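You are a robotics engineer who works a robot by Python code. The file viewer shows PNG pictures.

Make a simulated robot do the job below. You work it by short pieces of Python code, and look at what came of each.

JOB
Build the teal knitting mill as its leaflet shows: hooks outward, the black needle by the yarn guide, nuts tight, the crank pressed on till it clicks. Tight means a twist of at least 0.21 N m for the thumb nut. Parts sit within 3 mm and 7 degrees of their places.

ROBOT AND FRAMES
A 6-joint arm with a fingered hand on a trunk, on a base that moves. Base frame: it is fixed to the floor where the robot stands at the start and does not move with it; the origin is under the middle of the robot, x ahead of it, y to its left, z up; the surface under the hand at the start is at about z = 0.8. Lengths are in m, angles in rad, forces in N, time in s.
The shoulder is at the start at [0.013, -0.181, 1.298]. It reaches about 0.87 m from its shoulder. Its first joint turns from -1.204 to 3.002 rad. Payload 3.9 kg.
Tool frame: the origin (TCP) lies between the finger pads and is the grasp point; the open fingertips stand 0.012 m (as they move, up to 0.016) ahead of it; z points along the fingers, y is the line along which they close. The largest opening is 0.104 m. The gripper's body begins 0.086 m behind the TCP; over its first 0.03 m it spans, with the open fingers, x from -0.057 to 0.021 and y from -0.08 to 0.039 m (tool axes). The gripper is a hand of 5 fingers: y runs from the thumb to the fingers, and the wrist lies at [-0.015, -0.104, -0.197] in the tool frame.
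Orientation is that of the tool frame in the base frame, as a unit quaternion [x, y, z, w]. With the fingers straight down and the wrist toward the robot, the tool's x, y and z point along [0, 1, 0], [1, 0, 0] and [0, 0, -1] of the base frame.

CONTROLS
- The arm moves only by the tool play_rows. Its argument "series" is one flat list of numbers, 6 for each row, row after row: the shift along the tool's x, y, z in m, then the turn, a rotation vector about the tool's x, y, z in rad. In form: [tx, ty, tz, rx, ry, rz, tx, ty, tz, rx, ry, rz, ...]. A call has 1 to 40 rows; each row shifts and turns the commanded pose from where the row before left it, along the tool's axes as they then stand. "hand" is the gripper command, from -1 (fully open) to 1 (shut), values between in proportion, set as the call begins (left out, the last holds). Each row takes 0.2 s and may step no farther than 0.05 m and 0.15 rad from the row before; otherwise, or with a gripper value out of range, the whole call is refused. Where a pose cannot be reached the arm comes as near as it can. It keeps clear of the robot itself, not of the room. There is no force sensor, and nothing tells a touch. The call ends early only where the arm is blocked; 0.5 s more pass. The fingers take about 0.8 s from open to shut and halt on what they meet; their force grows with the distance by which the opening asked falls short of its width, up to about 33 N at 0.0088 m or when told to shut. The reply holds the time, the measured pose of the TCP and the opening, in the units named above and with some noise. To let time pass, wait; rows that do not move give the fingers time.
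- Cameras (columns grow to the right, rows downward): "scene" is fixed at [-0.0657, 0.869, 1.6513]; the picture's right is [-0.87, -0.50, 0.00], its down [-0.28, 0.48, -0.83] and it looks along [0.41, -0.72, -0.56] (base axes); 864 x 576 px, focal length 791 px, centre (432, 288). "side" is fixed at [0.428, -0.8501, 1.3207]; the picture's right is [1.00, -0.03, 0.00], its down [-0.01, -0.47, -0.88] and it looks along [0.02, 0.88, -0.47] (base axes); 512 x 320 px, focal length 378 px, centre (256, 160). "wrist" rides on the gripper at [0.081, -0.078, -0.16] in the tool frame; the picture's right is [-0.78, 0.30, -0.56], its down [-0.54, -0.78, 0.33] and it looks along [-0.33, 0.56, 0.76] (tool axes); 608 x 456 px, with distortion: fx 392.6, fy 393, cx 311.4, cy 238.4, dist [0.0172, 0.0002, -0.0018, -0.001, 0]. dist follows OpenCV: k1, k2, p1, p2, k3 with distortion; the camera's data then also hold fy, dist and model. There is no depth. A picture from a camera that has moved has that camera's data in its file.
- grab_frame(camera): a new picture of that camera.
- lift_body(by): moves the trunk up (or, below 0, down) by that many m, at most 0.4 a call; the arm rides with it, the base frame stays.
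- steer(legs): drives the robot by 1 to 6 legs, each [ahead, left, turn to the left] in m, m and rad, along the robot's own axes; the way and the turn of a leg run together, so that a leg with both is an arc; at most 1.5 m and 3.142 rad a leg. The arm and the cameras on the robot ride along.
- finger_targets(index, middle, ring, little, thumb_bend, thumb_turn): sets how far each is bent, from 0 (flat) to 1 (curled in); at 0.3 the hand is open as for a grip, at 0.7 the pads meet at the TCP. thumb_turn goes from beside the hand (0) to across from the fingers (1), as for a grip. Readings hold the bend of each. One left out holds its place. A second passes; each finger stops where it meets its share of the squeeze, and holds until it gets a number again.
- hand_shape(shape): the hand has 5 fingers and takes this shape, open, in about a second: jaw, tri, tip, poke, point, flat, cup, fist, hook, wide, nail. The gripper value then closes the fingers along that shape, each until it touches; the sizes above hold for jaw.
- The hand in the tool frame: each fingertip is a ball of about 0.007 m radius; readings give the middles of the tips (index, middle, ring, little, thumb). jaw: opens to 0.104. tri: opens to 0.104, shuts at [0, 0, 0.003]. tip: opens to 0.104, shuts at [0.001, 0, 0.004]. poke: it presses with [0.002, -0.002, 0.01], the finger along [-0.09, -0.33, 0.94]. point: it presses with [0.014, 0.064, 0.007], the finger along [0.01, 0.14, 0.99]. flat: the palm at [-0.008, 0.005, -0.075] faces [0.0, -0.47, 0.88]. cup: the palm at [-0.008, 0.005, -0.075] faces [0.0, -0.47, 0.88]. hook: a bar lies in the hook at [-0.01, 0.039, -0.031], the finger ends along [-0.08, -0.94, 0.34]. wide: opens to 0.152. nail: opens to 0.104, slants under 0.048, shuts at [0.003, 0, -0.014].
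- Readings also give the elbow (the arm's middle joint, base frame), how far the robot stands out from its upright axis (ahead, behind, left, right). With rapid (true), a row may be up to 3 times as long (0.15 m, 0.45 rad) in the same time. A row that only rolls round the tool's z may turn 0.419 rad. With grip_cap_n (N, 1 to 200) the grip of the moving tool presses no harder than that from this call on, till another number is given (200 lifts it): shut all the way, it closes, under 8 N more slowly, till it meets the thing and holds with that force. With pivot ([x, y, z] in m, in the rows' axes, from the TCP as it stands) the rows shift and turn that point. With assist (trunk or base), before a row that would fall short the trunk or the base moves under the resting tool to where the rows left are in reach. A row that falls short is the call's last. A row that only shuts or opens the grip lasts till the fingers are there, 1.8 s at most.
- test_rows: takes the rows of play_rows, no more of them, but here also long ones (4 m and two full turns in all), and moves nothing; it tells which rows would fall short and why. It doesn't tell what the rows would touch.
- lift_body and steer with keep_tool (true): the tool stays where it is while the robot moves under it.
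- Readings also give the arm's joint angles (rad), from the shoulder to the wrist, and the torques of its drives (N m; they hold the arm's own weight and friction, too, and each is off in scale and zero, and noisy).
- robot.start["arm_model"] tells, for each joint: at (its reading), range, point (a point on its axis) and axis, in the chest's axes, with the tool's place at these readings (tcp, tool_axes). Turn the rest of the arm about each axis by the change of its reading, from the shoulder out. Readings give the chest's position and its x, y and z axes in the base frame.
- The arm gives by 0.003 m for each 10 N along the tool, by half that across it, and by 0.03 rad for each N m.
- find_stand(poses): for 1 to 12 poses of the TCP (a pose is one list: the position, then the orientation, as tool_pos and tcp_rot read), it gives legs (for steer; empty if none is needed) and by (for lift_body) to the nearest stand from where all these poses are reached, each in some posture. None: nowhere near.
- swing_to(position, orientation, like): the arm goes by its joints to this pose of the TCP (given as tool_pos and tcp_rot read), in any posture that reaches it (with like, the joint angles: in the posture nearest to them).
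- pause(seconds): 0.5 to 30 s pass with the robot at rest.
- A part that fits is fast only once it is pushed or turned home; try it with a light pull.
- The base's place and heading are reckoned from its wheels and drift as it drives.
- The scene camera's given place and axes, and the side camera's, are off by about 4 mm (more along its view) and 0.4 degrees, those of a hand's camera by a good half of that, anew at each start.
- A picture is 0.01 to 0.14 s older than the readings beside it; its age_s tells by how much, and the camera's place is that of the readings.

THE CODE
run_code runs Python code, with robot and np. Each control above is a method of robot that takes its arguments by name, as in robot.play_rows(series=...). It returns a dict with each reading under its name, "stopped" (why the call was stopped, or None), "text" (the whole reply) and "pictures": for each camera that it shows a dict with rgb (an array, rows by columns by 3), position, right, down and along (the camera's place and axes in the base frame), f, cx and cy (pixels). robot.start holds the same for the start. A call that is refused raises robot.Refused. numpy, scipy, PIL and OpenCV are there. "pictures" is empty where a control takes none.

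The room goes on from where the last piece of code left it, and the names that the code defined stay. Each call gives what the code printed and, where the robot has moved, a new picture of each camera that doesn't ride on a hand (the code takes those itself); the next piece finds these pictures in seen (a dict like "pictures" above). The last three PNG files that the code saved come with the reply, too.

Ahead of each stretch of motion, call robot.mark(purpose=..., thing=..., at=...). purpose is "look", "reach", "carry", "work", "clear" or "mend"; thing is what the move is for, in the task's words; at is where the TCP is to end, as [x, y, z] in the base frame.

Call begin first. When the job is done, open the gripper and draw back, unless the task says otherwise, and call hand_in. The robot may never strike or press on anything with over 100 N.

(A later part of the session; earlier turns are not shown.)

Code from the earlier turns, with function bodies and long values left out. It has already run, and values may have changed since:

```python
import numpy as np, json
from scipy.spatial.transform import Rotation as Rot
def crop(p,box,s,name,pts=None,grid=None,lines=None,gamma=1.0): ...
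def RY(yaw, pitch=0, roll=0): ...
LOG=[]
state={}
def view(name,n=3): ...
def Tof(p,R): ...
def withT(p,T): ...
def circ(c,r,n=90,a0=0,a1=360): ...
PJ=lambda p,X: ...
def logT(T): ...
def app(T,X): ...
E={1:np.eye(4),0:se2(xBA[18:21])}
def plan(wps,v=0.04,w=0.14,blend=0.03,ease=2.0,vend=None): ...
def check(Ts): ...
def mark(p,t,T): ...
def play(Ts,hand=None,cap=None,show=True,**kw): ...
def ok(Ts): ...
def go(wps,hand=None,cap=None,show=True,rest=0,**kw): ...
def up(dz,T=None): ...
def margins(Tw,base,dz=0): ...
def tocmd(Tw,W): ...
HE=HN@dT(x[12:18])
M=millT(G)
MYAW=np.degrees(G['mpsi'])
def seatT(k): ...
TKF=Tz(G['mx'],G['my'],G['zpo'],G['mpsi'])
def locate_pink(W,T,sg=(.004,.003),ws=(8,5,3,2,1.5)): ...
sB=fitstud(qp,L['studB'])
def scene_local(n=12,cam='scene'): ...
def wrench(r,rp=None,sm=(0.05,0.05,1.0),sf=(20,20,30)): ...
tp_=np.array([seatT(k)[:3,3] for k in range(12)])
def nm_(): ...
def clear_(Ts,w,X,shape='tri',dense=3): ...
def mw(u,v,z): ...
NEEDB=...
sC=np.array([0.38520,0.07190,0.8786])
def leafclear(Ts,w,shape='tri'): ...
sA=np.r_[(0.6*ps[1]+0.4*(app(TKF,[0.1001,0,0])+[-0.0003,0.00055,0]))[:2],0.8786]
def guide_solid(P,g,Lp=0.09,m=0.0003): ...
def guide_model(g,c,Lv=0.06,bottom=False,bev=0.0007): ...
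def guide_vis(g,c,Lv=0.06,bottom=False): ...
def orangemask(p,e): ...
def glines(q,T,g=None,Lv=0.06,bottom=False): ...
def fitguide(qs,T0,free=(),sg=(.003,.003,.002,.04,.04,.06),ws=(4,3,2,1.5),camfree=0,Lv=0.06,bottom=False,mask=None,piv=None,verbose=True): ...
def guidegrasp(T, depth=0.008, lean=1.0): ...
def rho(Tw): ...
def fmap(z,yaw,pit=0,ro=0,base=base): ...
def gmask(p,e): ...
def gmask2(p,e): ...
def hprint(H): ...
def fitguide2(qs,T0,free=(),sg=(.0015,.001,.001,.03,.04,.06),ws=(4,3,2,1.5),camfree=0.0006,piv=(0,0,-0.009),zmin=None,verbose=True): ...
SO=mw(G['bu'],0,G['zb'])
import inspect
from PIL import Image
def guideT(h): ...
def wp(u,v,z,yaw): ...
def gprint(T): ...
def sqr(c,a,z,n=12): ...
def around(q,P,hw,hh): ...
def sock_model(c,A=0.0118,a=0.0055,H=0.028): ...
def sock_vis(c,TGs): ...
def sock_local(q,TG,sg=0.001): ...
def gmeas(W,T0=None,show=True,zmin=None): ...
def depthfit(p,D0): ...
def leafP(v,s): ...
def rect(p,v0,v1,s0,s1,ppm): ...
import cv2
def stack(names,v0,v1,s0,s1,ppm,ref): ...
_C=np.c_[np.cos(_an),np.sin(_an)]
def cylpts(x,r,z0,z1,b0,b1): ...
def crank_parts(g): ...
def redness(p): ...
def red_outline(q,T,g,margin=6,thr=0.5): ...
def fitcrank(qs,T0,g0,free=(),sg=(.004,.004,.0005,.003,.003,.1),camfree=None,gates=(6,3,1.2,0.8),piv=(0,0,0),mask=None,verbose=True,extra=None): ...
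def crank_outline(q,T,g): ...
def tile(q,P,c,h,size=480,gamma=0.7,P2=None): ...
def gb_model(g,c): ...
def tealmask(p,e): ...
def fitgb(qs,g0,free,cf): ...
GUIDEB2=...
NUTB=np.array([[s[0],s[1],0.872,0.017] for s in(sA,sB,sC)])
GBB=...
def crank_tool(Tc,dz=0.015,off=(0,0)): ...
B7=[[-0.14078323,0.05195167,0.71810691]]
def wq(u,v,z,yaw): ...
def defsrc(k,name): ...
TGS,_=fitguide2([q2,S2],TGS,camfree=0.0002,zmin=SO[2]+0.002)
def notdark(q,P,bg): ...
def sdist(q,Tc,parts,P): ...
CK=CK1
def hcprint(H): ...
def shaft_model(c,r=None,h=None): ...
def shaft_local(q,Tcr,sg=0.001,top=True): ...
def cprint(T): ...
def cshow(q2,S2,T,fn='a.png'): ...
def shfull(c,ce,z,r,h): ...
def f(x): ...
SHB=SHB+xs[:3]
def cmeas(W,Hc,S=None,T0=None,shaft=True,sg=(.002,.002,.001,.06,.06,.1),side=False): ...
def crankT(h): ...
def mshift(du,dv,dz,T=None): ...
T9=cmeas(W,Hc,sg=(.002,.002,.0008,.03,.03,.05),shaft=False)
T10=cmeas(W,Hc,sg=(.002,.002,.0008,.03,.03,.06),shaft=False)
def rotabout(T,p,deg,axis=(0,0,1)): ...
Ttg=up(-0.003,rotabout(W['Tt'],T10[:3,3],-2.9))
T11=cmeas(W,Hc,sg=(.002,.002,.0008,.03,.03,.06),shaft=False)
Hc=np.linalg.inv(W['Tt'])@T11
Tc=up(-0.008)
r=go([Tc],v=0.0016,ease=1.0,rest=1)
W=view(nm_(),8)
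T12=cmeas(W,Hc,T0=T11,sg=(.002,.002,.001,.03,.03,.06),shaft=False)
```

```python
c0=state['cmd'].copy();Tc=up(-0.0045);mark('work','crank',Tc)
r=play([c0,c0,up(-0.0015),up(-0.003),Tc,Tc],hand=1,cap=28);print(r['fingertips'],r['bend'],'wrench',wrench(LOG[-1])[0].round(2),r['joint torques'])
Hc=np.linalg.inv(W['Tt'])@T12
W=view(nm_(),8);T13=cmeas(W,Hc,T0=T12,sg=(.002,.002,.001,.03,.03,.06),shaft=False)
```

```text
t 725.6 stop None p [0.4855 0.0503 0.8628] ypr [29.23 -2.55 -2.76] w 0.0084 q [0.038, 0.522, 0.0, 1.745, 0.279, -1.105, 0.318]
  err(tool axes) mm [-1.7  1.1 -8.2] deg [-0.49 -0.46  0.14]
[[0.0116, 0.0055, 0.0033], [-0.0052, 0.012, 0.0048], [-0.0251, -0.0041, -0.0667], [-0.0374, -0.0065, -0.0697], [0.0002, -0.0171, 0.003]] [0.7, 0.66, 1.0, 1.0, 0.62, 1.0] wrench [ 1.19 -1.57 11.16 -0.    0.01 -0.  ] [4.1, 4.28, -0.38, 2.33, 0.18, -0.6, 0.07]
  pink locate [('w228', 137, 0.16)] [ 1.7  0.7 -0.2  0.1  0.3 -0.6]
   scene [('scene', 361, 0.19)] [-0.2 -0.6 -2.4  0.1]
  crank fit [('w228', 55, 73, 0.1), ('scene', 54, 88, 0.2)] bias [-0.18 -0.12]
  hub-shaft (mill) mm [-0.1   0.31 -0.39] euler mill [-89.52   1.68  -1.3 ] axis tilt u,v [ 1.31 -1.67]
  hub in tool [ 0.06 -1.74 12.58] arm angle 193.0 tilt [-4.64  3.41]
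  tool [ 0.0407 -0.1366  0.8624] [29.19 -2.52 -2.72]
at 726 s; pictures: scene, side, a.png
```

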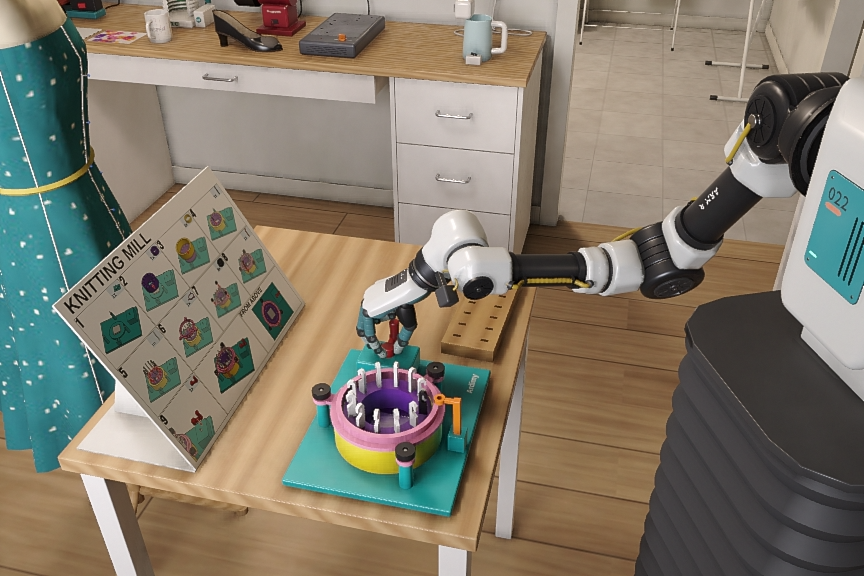

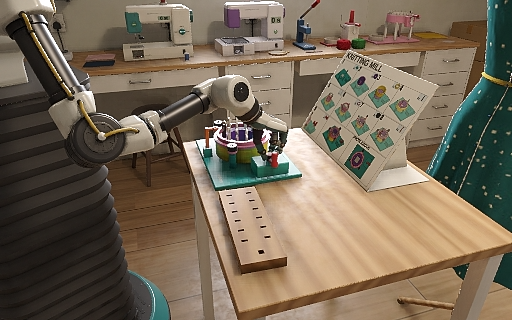

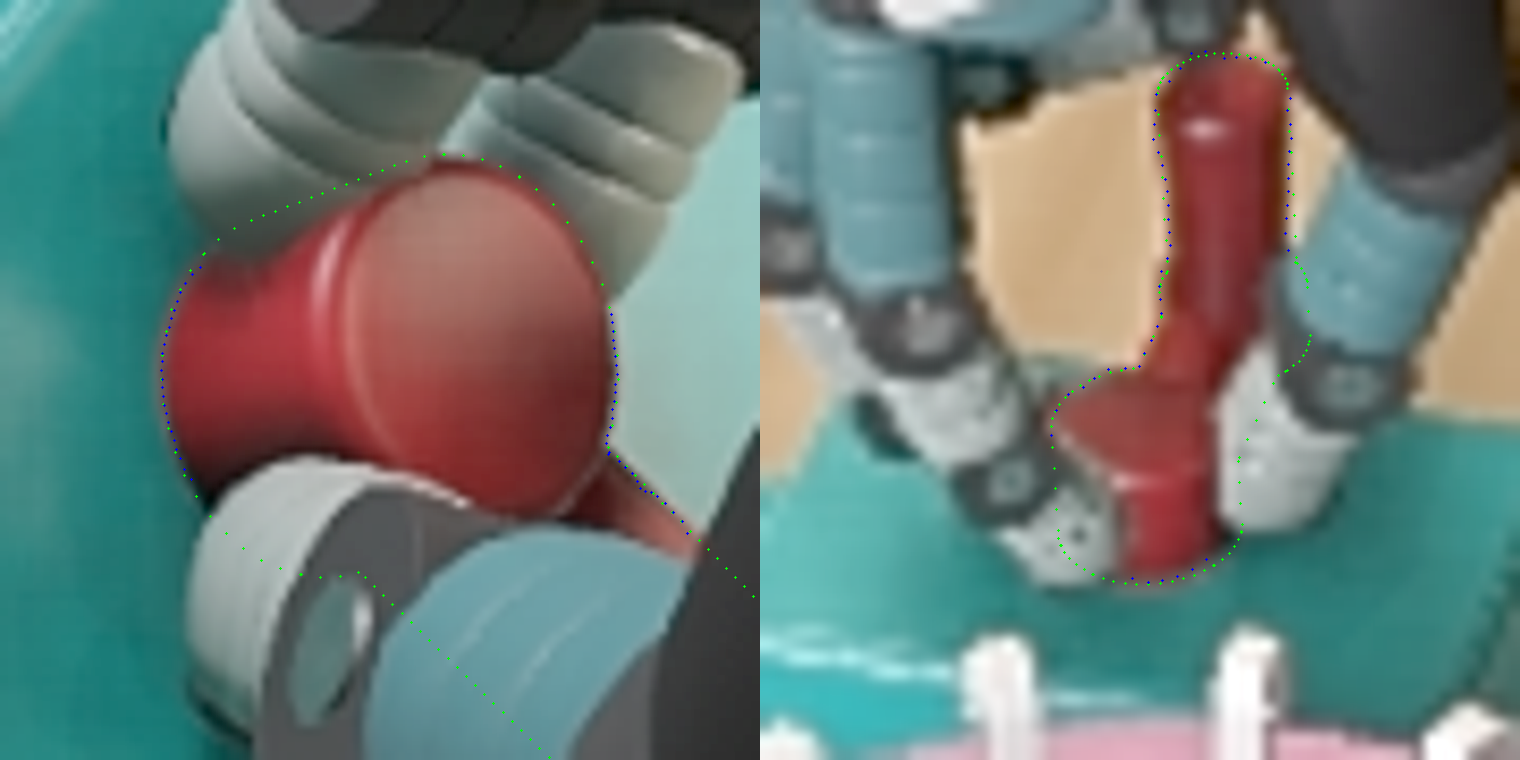

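```python
Hc=np.linalg.inv(W['Tt'])@T13;Wp=W
Tc=up(0.011);mark('work','crank',Tc)
Ts=[up(0.0025),up(0.005),up(0.007),up(0.0085),up(0.010),Tc,Tc]
r=play(Ts,hand=1,cap=12);print(r['fingertips'],r['bend'],'wrench',wrench(LOG[-1])[0].round(2),r['joint torques'])
W=view(nm_(),8);T14=cmeas(W,Hc,T0=up(0.001,T13),sg=(.002,.002,.003,.03,.03,.06),shaft=False)
```

```text
t 727.2 stop None p [0.4835 0.0523 0.864 ] ypr [29.47 -1.8  -2.4 ] w 0.0117 q [0.038, 0.527, 0.0, 1.759, 0.291, -1.124, 0.318]
  err(tool axes) mm [ 1.4 -0.   1.5] deg [ 0.25 -0.1  -0.13]
[[0.0093, 0.0087, 0.0035], [-0.0091, 0.0122, 0.0045], [-0.0251, -0.0041, -0.0667], [-0.0374, -0.0065, -0.0697], [0.0002, -0.0171, 0.003]] [0.69, 0.66, 1.0, 1.0, 0.62, 1.0] wrench [-0.13  2.08 -4.45  0.    0.01  0.16] [11.24, 9.56, -0.23, 6.81, -1.86, 0.59, 0.17]
  pink locate [('w229', 138, 0.09)] [ 0.6  0.8 -0.2  0.4 -0.2 -0.6]
   scene [('scene', 364, 0.2)] [-0.2 -0.6 -2.3  0. ]
  crank fit [('w229', 44, 71, 0.06), ('scene', 59, 92, 0.21)] bias [-0.22 -0.11]
  hub-shaft (mill) mm [-0.11  0.49 -0.44] euler mill [-89.64   1.74  -1.16] axis tilt u,v [ 1.17 -1.73]
  hub in tool [-1.45 -0.84 13.82] arm angle 193.3 tilt [-4.37  2.54]
  tool [ 0.0396 -0.1351  0.8634] [29.42 -1.81 -2.42]
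at 727 s; pictures: scene, side, a.png
```

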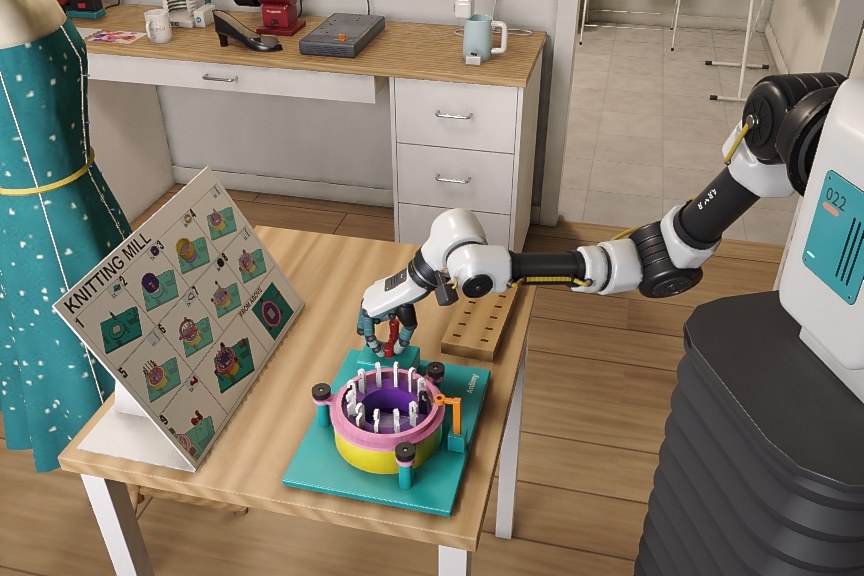

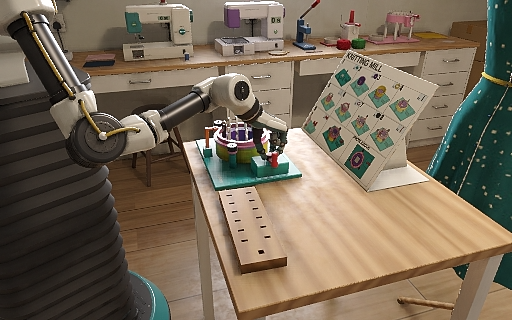

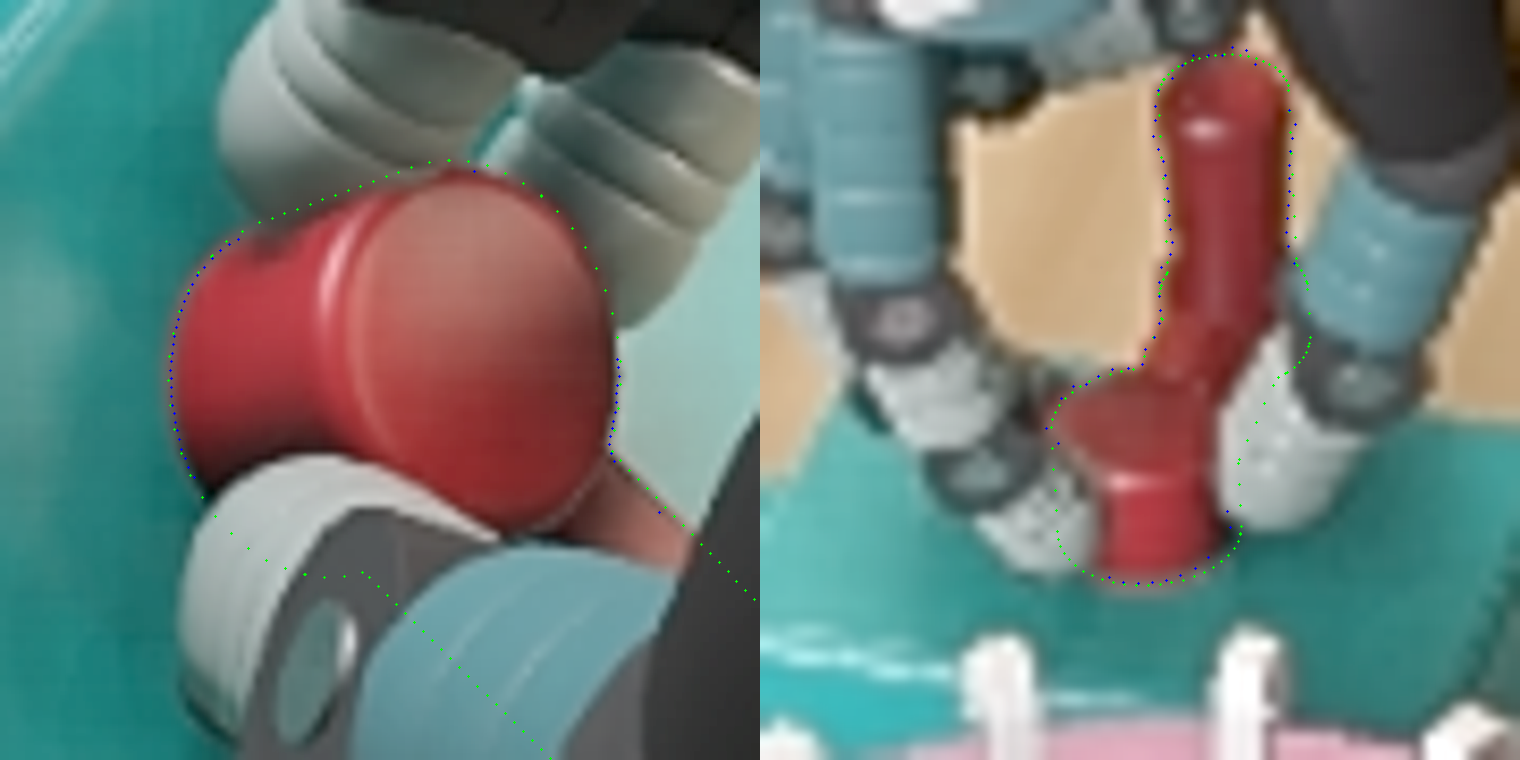

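```python
KP=np.array([mw(0.1,0,0.88),mw(-0.05,0.087,0.88),mw(-0.05,-0.087,0.88),mw(-0.103,0,0.90),mw(-0.103,0,0.83),mw(0.04,-0.138,0.865),mw(0.04,-0.176,0.885),mw(0,0.06,0.905),mw(0.05,0,0.905)])
res=[]
for u in(-0.04,0.0,0.04):
  for v in(-0.14,-0.18,-0.22,-0.26):
    for z in(0.98,1.02):
      for yaw in(30,45,60,75):
        T=Tof(mw(u,v,z),RY(yaw));q_=withT(W,T@HE);uv=PJ(q_,KP);ins=(uv[:,0]>10)&(uv[:,0]<330)&(uv[:,1]>10)&(uv[:,1]<446)
        if ins.sum()>=8:res.append((int(ins.sum()),u,v,z,yaw,T))
m,_=margins(np.array([a[5] for a in res]),np.tile(B7,(len(res),1)))
for a,mm in zip(res,m):print(a[:5],round(mm,2))
```

```text
(9, -0.04, -0.14, 0.98, 60) -0.93
(8, -0.04, -0.14, 0.98, 75) -0.53
(9, -0.04, -0.14, 1.02, 60) -1.2
(9, -0.04, -0.14, 1.02, 75) -0.6
(8, -0.04, -0.18, 0.98, 60) -1.48
(8, -0.04, -0.18, 0.98, 75) -0.66
(9, -0.04, -0.18, 1.02, 60) -1.42
(9, -0.04, -0.18, 1.02, 75) -0.73
(8, -0.04, -0.22, 1.02, 60) -1.46
(9, -0.04, -0.22, 1.02, 75) -0.83
(8, -0.04, -0.26, 1.02, 75) -0.97
(9, 0.0, -0.14, 0.98, 75) 0.58
(9, 0.0, -0.14, 1.02, 75) 0.2
(8, 0.0, -0.18, 0.98, 75) -0.31
(9, 0.0, -0.18, 1.02, 75) -0.45
(8, 0.0, -0.22, 1.02, 75) -0.68
at 727 s; pictures: none, as the robot has not moved
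```

```python
KNOB2=np.array([[*app(T14,np.array([CK['La'],0,z])),0.0085] for z in(0.008,0.016,0.024,0.031)])
for fin in[(0.03,-0.22,0.99,72),(0.035,-0.21,0.99,60),(0.04,-0.24,1.0,70)]:
    Tf=wq(*fin);wps=[up(0.045),Tf];Ts=plan(wps,v=[0.015,0.03],w=0.12,ease=2.5)
    q_=withT(W,E[7]@Tf@HE)
    print(fin,len(Ts),check(Ts),ok(Ts),margins(np.array([E[7]@T for T in Ts]),np.tile(B7,(len(Ts),1)))[0].min().round(2),clear_(Ts,0.104,KNOB2),clear_(Ts,0.104,np.r_[NEEDB,NUTB,GUIDEB2]),leafclear(Ts,0.104));print(PJ(q_,KP).round().tolist())
```

```text
(0.03, -0.22, 0.99, 72) 12 (np.float64(0.0001), np.float64(0.62), np.float64(0.27), array([-0.21,  1.51,  0.  ,  1.73,  1.8 , -0.78, -0.54])) None 0.11 (0.0171, 0, [-0.027, 0.0, -0.04, 0.008]) (0.0465, 0, [0.0, -0.055, -0.01, 0.009]) 0.1523
[[258.0, 99.0], [69.0, -41.0], [76.0, 158.0], [-29.0, 0.0], [-19.0, 76.0], [208.0, 240.0], [224.0, 280.0], [148.0, -14.0], [218.0, 67.0]]
(0.035, -0.21, 0.99, 60) 10 (np.float64(0.0046), np.float64(0.61), np.float64(0.27), array([-0.37,  1.62,  0.  ,  1.82,  1.59, -0.55, -0.11])) row 9 (row 9: the arm can't take that pose from this posture; short by 0.005 m and 0.017 rad; another posture of the arm reaches the last pose; with assist the robot looks for a place from which the rows are in reach) -0.32 (0.0172, 0, [-0.027, 0.0, -0.04, 0.008]) (0.0465, 0, [0.0, -0.055, -0.01, 0.009]) 0.1524
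[[207.0, 87.0], [-47.0, -47.0], [21.0, 197.0], [-156.0, 32.0], [-118.0, 113.0], [184.0, 253.0], [209.0, 294.0], [57.0, -24.0], [157.0, 61.0]]
(0.04, -0.24, 1.0, 70) 12 (np.float64(0.0004), np.float64(0.62), np.float64(0.38), array([-0.23,  1.57,  0.  ,  1.67,  1.91, -0.75, -0.6 ])) None 0.12 (0.0169, 0, [-0.027, 0.0, -0.04, 0.008]) (0.0465, 0, [0.0, -0.055, -0.01, 0.009]) 0.1522
[[233.0, 81.0], [35.0, -59.0], [47.0, 140.0], [-67.0, -18.0], [-50.0, 61.0], [185.0, 221.0], [200.0, 258.0], [116.0, -33.0], [189.0, 48.0]]
at 727 s; pictures: scene, side
```

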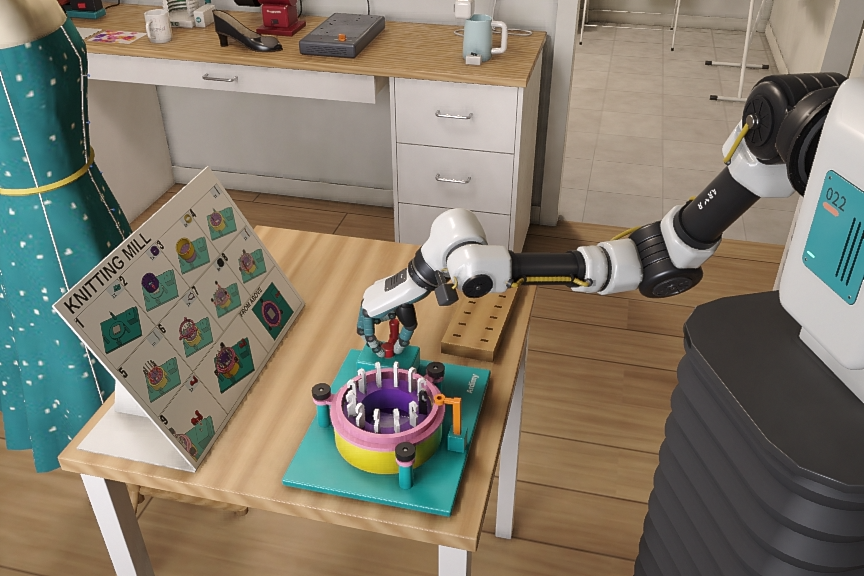

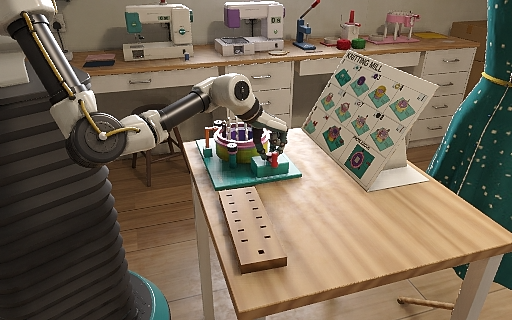

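```python
res=[]
for u in(0.0,0.02,0.04,0.06):
  for v in(-0.15,-0.18,-0.21,-0.24):
    for z in(0.98,1.0):
      for yaw in(70,80,90,100):
        T=Tof(mw(u,v,z),RY(yaw));q_=withT(W,T@HE);uv=PJ(q_,KP);ins=(uv[:,0]>5)&(uv[:,0]<345)&(uv[:,1]>5)&(uv[:,1]<450)
        if ins.sum()>=7:res.append((int(ins.sum()),u,v,z,yaw,T))
m,_=margins(np.array([a[5] for a in res]),np.tile(B7,(len(res),1)))
print([(a[:5],round(float(mm),2)) for a,mm in zip(res,m) if mm>0.3])
```

```text
[((9, 0.0, -0.15, 1.0, 70), 0.37), ((9, 0.0, -0.15, 1.0, 80), 0.6), ((9, 0.0, -0.15, 1.0, 90), 0.68), ((7, 0.0, -0.18, 0.98, 100), 0.66), ((9, 0.0, -0.18, 1.0, 90), 0.73), ((8, 0.0, -0.18, 1.0, 100), 0.66), ((8, 0.0, -0.21, 0.98, 90), 0.71), ((9, 0.0, -0.21, 1.0, 90), 0.65), ((8, 0.0, -0.21, 1.0, 100), 0.71), ((7, 0.0, -0.24, 0.98, 100), 0.72), ((8, 0.0, -0.24, 1.0, 100), 0.73), ((7, 0.02, -0.15, 0.98, 70), 0.63), ((9, 0.02, -0.15, 0.98, 80), 0.71), ((9, 0.02, -0.15, 0.98, 90), 0.66), ((8, 0.02, -0.15, 0.98, 100), 0.5), ((7, 0.02, -0.15, 1.0, 70), 0.61), ((9, 0.02, -0.15, 1.0, 80), 0.69), ((9, 0.02, -0.15, 1.0, 90), 0.65), ((9, 0.02, -0.15, 1.0, 100), 0.48), ((9, 0.02, -0.18, 1.0, 80), 0.73), ((9, 0.02, -0.18, 1.0, 90), 0.72), ((9, 0.02, -0.18, 1.0, 100), 0.52), ((8, 0.02, -0.21, 0.98, 90), 0.76), ((8, 0.02, -0.21, 0.98, 100), 0.56), ((8, 0.02, -0.21, 1.0, 100), 0.55), ((7, 0.02, -0.24, 0.98, 90), 0.72), ((8, 0.02, -0.24, 1.0, 90), 0.73), ((8, 0.02, -0.24, 1.0, 100), 0.56), ((7, 0.04, -0.15, 0.98, 70), 0.72), ((7, 0.04, -0.15, 0.98, 80), 0.7), ((9, 0.04, -0.15, 0.98, 90), 0.57), ((9, 0.04, -0.15, 0.98, 100), 0.42), ((7, 0.04, -0.15, 1.0, 70), 0.7), ((7, 0.04, -0.15, 1.0, 80), 0.68), ((9, 0.04, -0.15, 1.0, 90), 0.55), ((9, 0.04, -0.15, 1.0, 100), 0.4), ((8, 0.04, -0.18, 0.98, 80), 0.77), ((9, 0.04, -0.18, 0.98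, 90), 0.61), ((9, 0.04, -0.18, 0.98, 100), 0.44), ((9, 0.04, -0.18, 1.0, 80), 0.76), ((9, 0.04, -0.18, 1.0, 90), 0.59), ((9, 0.04, -0.18, 1.0, 100), 0.42), ((8, 0.04, -0.21, 1.0, 80), 0.77), ((7, 0.04, -0.24, 1.0, 90), 0.64), ((9, 0.04, -0.24, 1.0, 100), 0.43), ((7, 0.06, -0.15, 0.98, 80), 0.62), ((9, 0.06, -0.15, 0.98, 90), 0.49), ((9, 0.06, -0.15, 0.98, 100), 0.36), ((7, 0.06, -0.15, 1.0, 70), 0.69), ((7, 0.06, -0.15, 1.0, 80), 0.59), ((9, 0.06, -0.15, 1.0, 90), 0.47), ((9, 0.06, -0.15, 1.0, 100), 0.33), ((8, 0.06, -0.18, 0.98, 90), 0.52), ((9, 0.06, -0.18, 0.98, 100), 0.37), ((9, 0.06, -0.18, 1.0, 90), 0.49), ((9, 0.06, -0.18, 1.0, 100), 0.34), ((7, 0.06, -0.21, 0.98, 90), 0.53), ((7, 0.06, -0.21, 0.98, 100), 0.37), ((7, 0.06, -0.21, 1.0, 90), 0.51), ((9, 0.06, -0.21, 1.0, 100), 0.34), ((7, 0.06, -0.24, 0.98, 100), 0.35)]
at 727 s; pictures: none, as the robot has not moved
```

```python
Tf=wq(0.03,-0.19,1.0,82);c0=state['cmd'].copy()
Ts=[c0,c0]+plan([up(0.045),Tf],v=[0.015,0.03],w=0.12,ease=2.5)
bad=ok(Ts);print(len(Ts),check(Ts),bad,clear_(Ts,0.104,KNOB2),clear_(Ts,0.104,np.r_[NEEDB,NUTB,GUIDEB2]),clear_(Ts[:4],0.104,GBB[:-1]))
if bad is None:
    mark('clear','crank',Tf)
    r=play(Ts,hand=-1);print(r['fingertips'])
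    W=view(nm_(),10);Image.fromarray(W['rgb']).resize((1520,1140),Image.LANCZOS).save('a.png')
    S=scene_local(16,'scene');Image.fromarray(tile(S,None,PJ(S,np.array([mw(0,-0.02,0.86)]))[0],115,1150,0.9)).save('b.png')
```

```text
16 (np.float64(0.0001), np.float64(0.62), np.float64(0.18), array([ 0.1 ,  1.23,  0.  ,  1.71,  1.61, -1.17, -0.64])) None (0.014, 0, [-0.027, 0.0, -0.04, 0.008]) (0.0464, 2, [0.0, -0.055, -0.01, 0.009]) (0.0097, 0, [0.0, -0.06, 0.003, 0.008])
t 735.7 stop None p [ 0.4905 -0.0004  1.0006] ypr [82.32 -0.01 -0.11] w 0.0972 q [0.108, 1.216, 0.0, 1.721, 1.593, -1.18, -0.623]
  err(tool axes) mm [-0.3  1.9 -0.6] deg [-0.01 -0.11 -0.27]
[[0.009, 0.058, 0.0034], [-0.0082, 0.0591, 0.0042], [-0.0255, -0.0074, -0.0559], [-0.0367, -0.0074, -0.0622], [0.0002, -0.0584, 0.0002]]
   scene [('scene', 359, 0.21)] [-0.2 -0.5 -2.  -0.1]
at 749 s; pictures: scene, side, a.png, b.png
```

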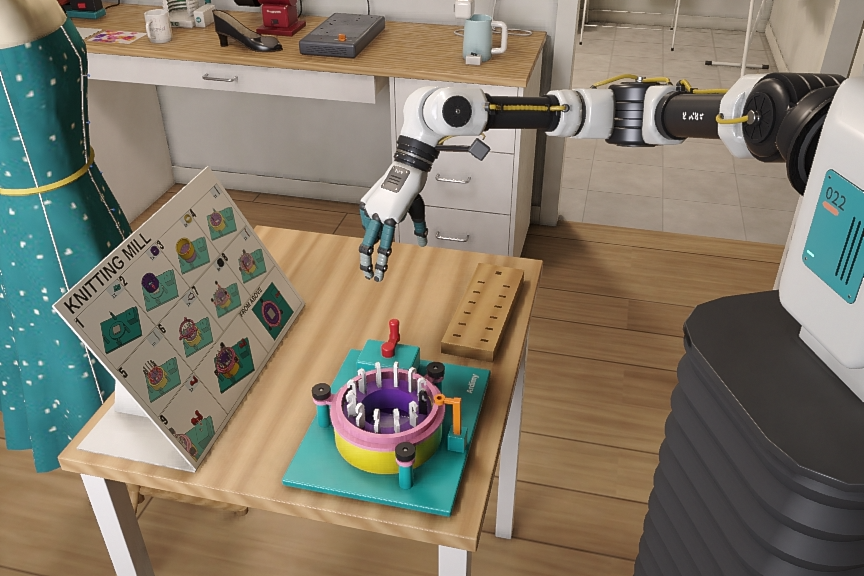

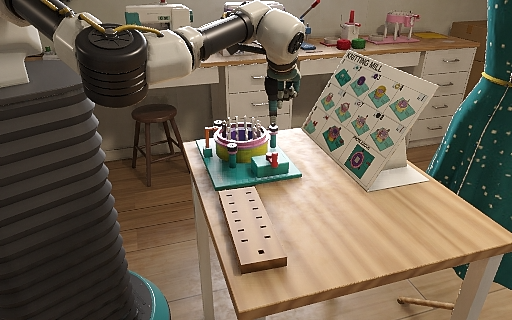

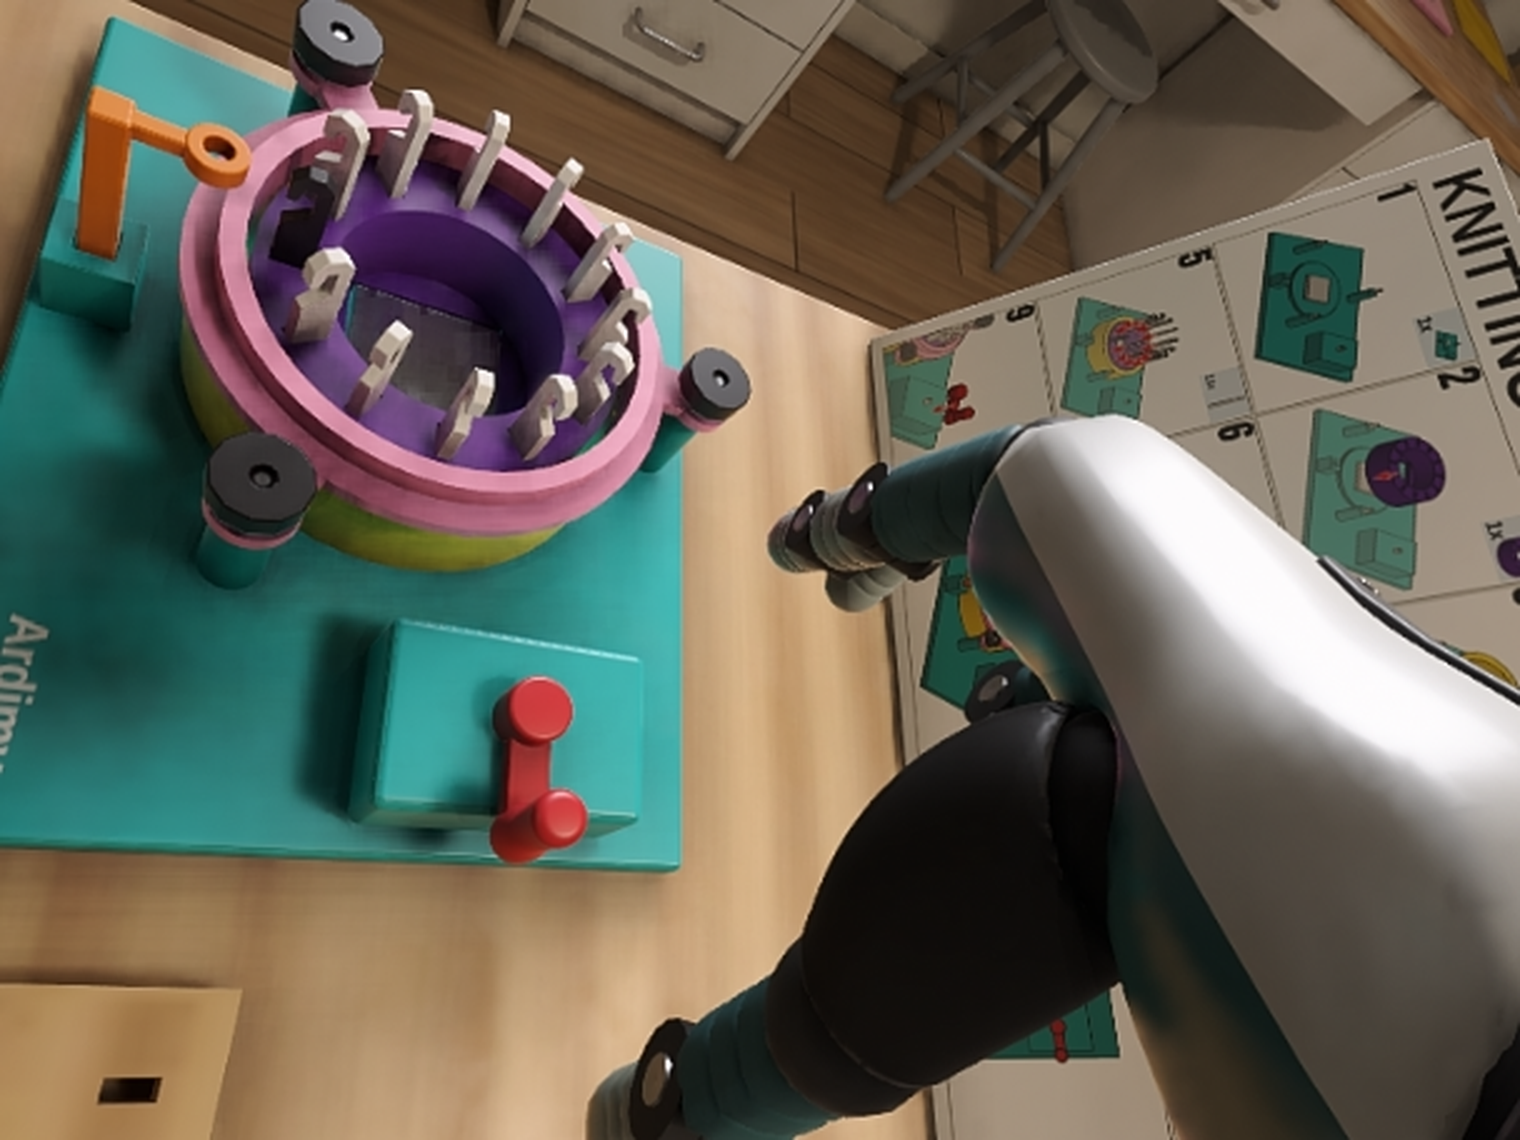

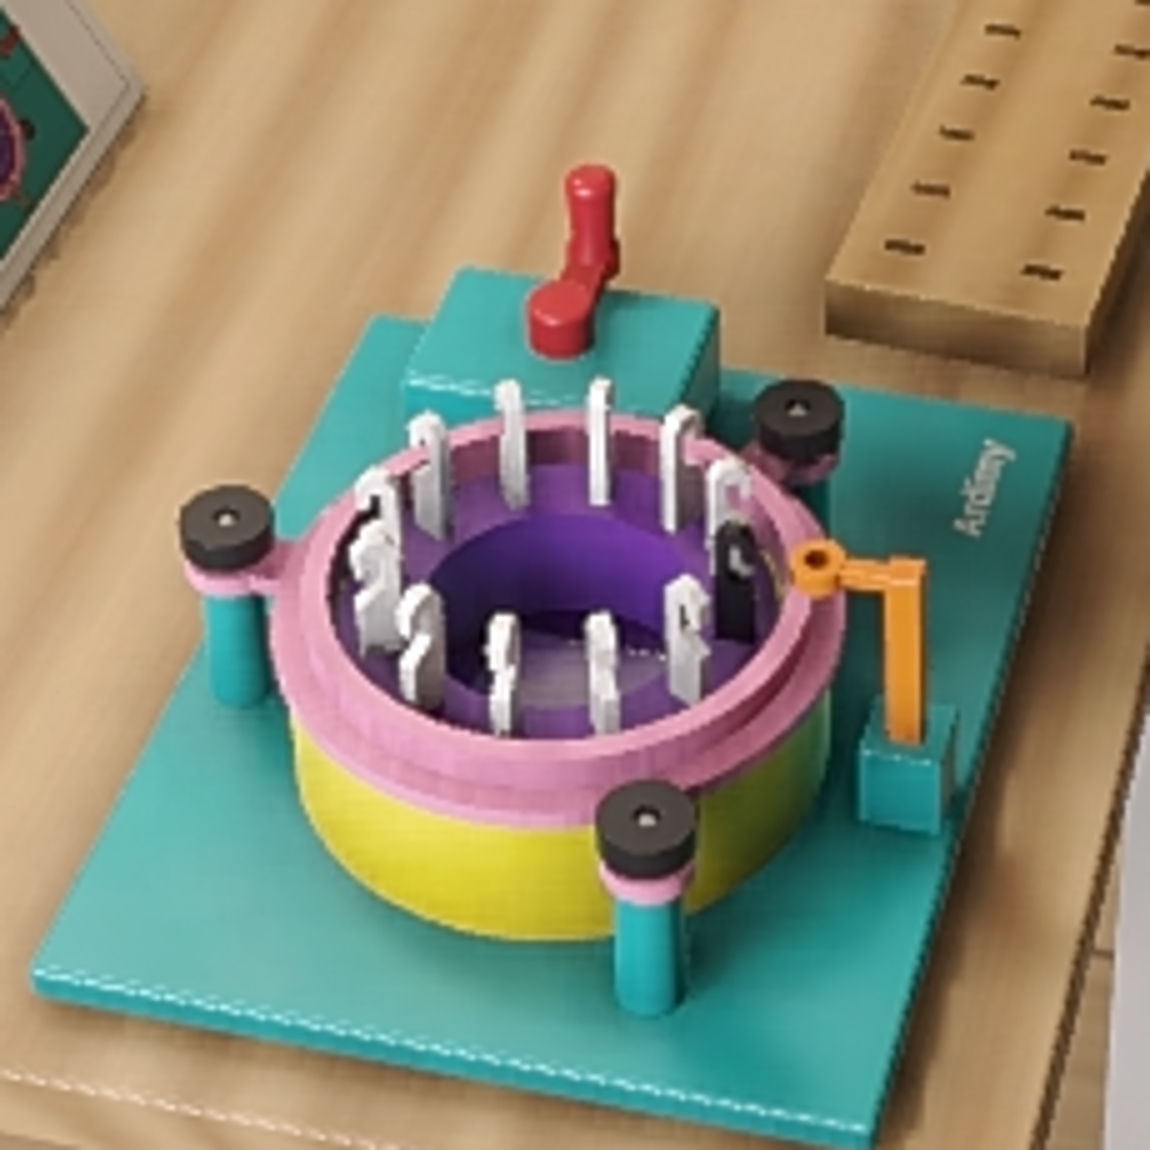

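```python
print(r['text'])
a=robot.grab_frame(camera='wrist');b=robot.grab_frame(camera='wrist');print(a.get('time'),b.get('time'));print(b['text'])
W2=view(nm_(),10);S3=scene_local(12,'scene')
def dimg(p,q):
    A=cv2.GaussianBlur(p['rgb'].astype(np.float32),(0,0),1.0);B=cv2.GaussianBlur(q['rgb'].astype(np.float32),(0,0),1.0);B*=A.mean()/B.mean();return np.clip(128+4*(A-B),0,255).astype(np.uint8)
Image.fromarray(dimg(W,W2)).resize((1216,912)).save('a.png');Image.fromarray(dimg(S,S3)).resize((1296,864)).save('b.png')
c=robot.grab_frame(camera='wrist');print(c.get('time'))
```

```text
time: 735.7
tool_pos: [0.4905, -0.0004, 1.0006]
tcp_rot: [0.067, 0.998, 0.0, 0.001]
gripper_width: 0.0972
shape: tri
bend: [0.3, 0.3, 0.95, 0.96, 0.35, 0.97]
fingertips: [[0.009, 0.058, 0.0034], [-0.0082, 0.0591, 0.0042], [-0.0255, -0.0074, -0.0559], [-0.0367, -0.0074, -0.0622], [0.0002, -0.0584, 0.0002]]
joint angles: [0.108, 1.216, 0.0, 1.721, 1.593, -1.18, -0.623]
joint torques: [10.62, 13.95, -0.48, 1.57, -0.35, 0.26, 0.06]
elbow: [0.2258, -0.2781, 1.1877]
joints allow a turn about the tool's z of: [0.349, -0.698]
trunk travel left (down, up): [-0.4, 0.057]
robot x, y, heading: [-0.1416, 0.0553, 0.719]
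stands out: [0.505, 0.29, 0.292, 0.583]
chest position: [-0.156, 0.0343, 1.297]
chest axes: [[0.7535, 0.6574, -0.0098], [-0.6573, 0.7536, 0.0042], [0.0101, 0.0033, 0.9999]]
None None
taken
   scene [('scene', 355, 0.2)] [-0.2 -0.5 -2.  -0.1]
None
at 764 s; pictures: a.png, b.png
```

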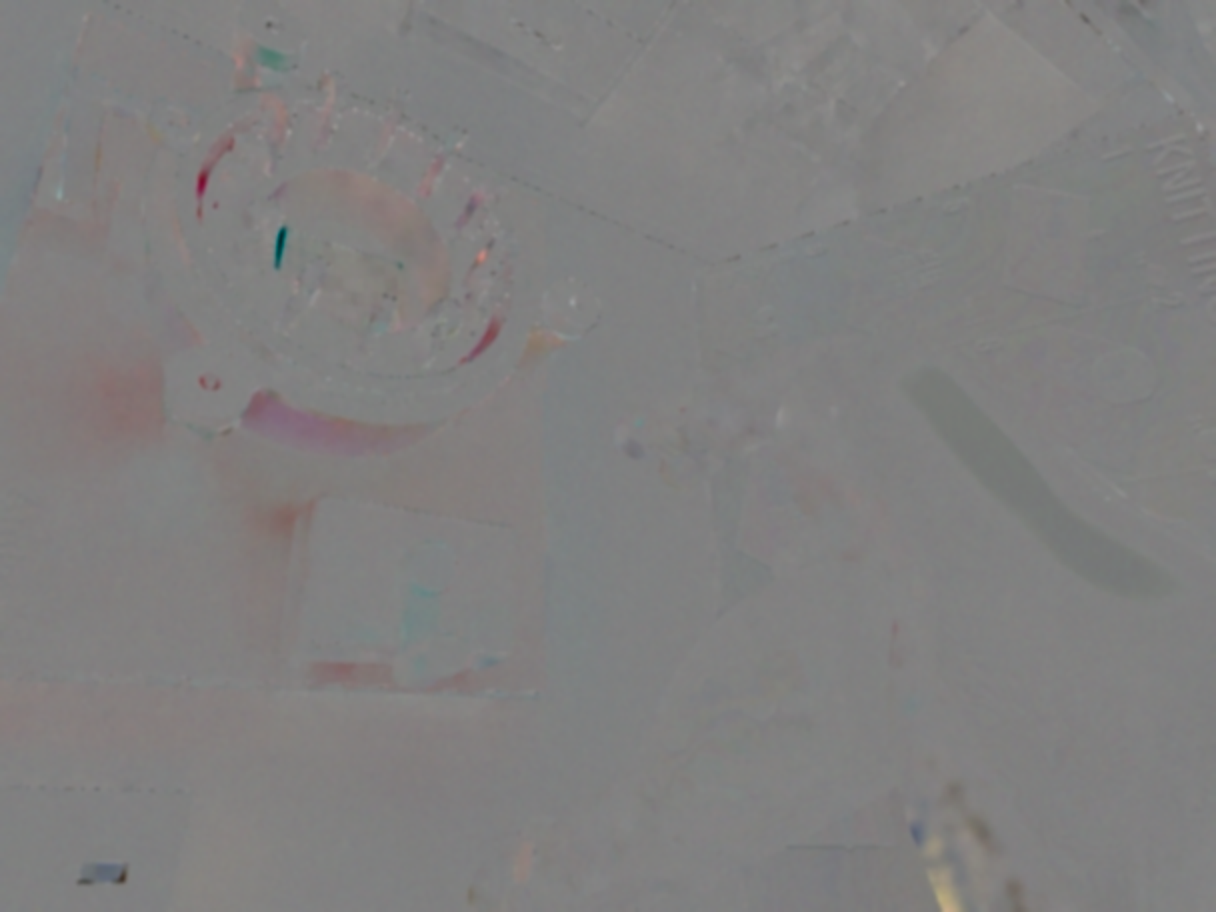

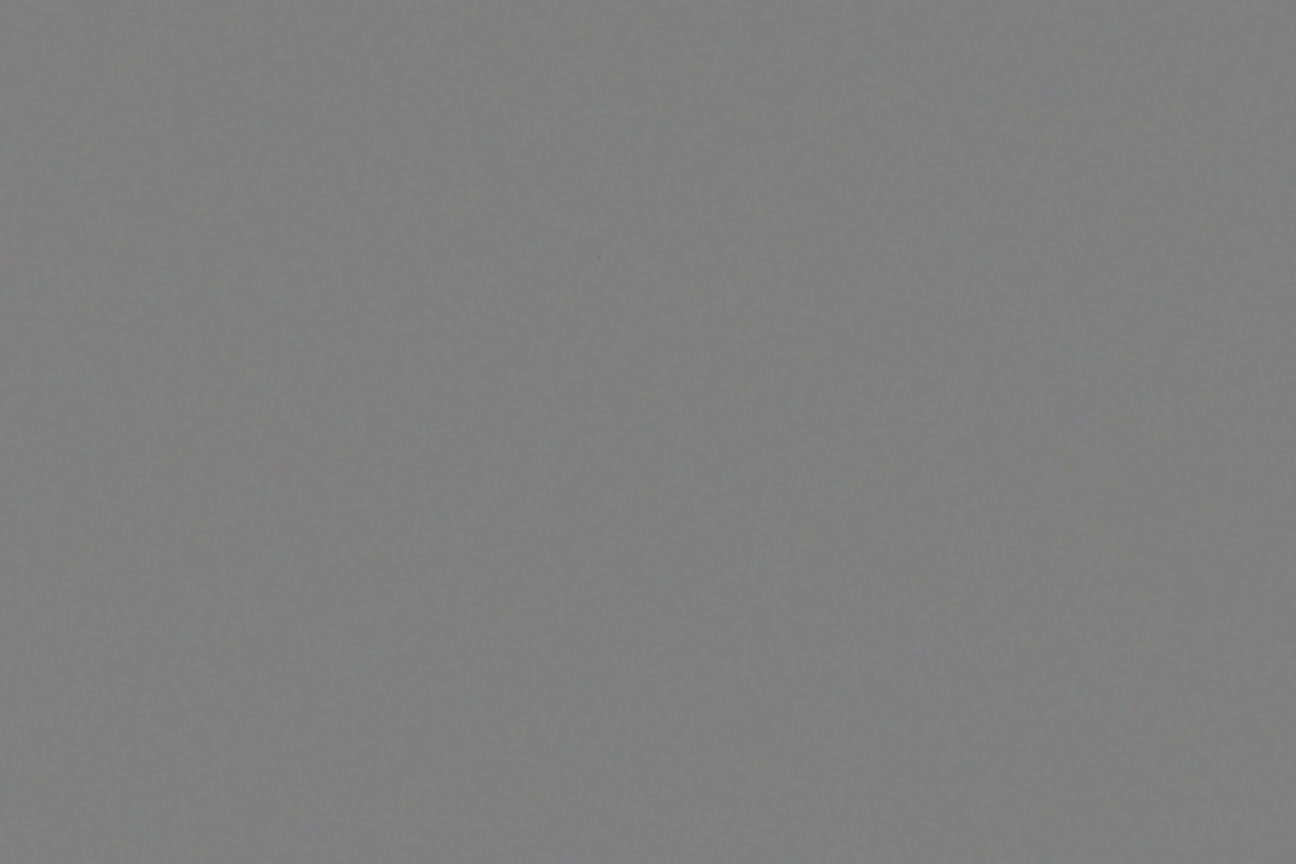

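```python
q=locate_pink(W2,TKF);q['name']=W2['name']
Tfin,_=fitcrank([q,S3],T14,CK,sg=(.002,.002,.002,.04,.04,.06),piv=(0,0,0.012),mask=notdark,camfree=[0.0002,0.0003],gates=(5,2.5,1.2,0.8));cprint(Tfin)
q2=sock_local(q,TGS,0.0007);S2=sock_local(S3,TGS,0.001)
TGf,_=fitguide2([q2,S2],TGS,camfree=0.0002,zmin=SO[2]+0.002);gprint(TGf)
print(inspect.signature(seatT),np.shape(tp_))
NP=np.concatenate([app(seatT(k),np.array(tp_)) for k in range(12)])
NU=np.concatenate([circ(np.array([s[0],s[1],0]),0.0135,0.882,24) if False else np.c_[s[0]+0.0135*_C[::2,0],s[1]+0.0135*_C[::2,1],np.full(24,0.882)] for s in(sA,sB,sC)])
crop(q,(20,0,320,250),5,'a.png',pts=np.r_[PJ(q,NP),PJ(q,NU)])
c=PJ(S3,np.array([mw(0,0,0.875)]))[0];crop(S3,(int(c[0]-90),int(c[1]-70),int(c[0]+90),int(c[1]+80)),8,'b.png',pts=np.r_[PJ(S3,NP),PJ(S3,NU)])
```

```text
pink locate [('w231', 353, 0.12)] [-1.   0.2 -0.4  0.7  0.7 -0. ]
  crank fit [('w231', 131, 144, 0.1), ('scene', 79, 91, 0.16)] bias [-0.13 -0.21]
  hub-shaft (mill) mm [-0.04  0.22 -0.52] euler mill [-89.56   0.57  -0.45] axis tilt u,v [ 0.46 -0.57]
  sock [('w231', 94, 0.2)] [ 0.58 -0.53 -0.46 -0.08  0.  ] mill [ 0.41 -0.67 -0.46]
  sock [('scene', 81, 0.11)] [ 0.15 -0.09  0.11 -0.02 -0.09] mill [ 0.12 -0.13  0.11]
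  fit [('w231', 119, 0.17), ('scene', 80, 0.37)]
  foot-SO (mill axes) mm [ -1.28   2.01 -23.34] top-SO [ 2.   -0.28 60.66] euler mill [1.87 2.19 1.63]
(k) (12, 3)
at 764 s; pictures: a.png, b.png
```

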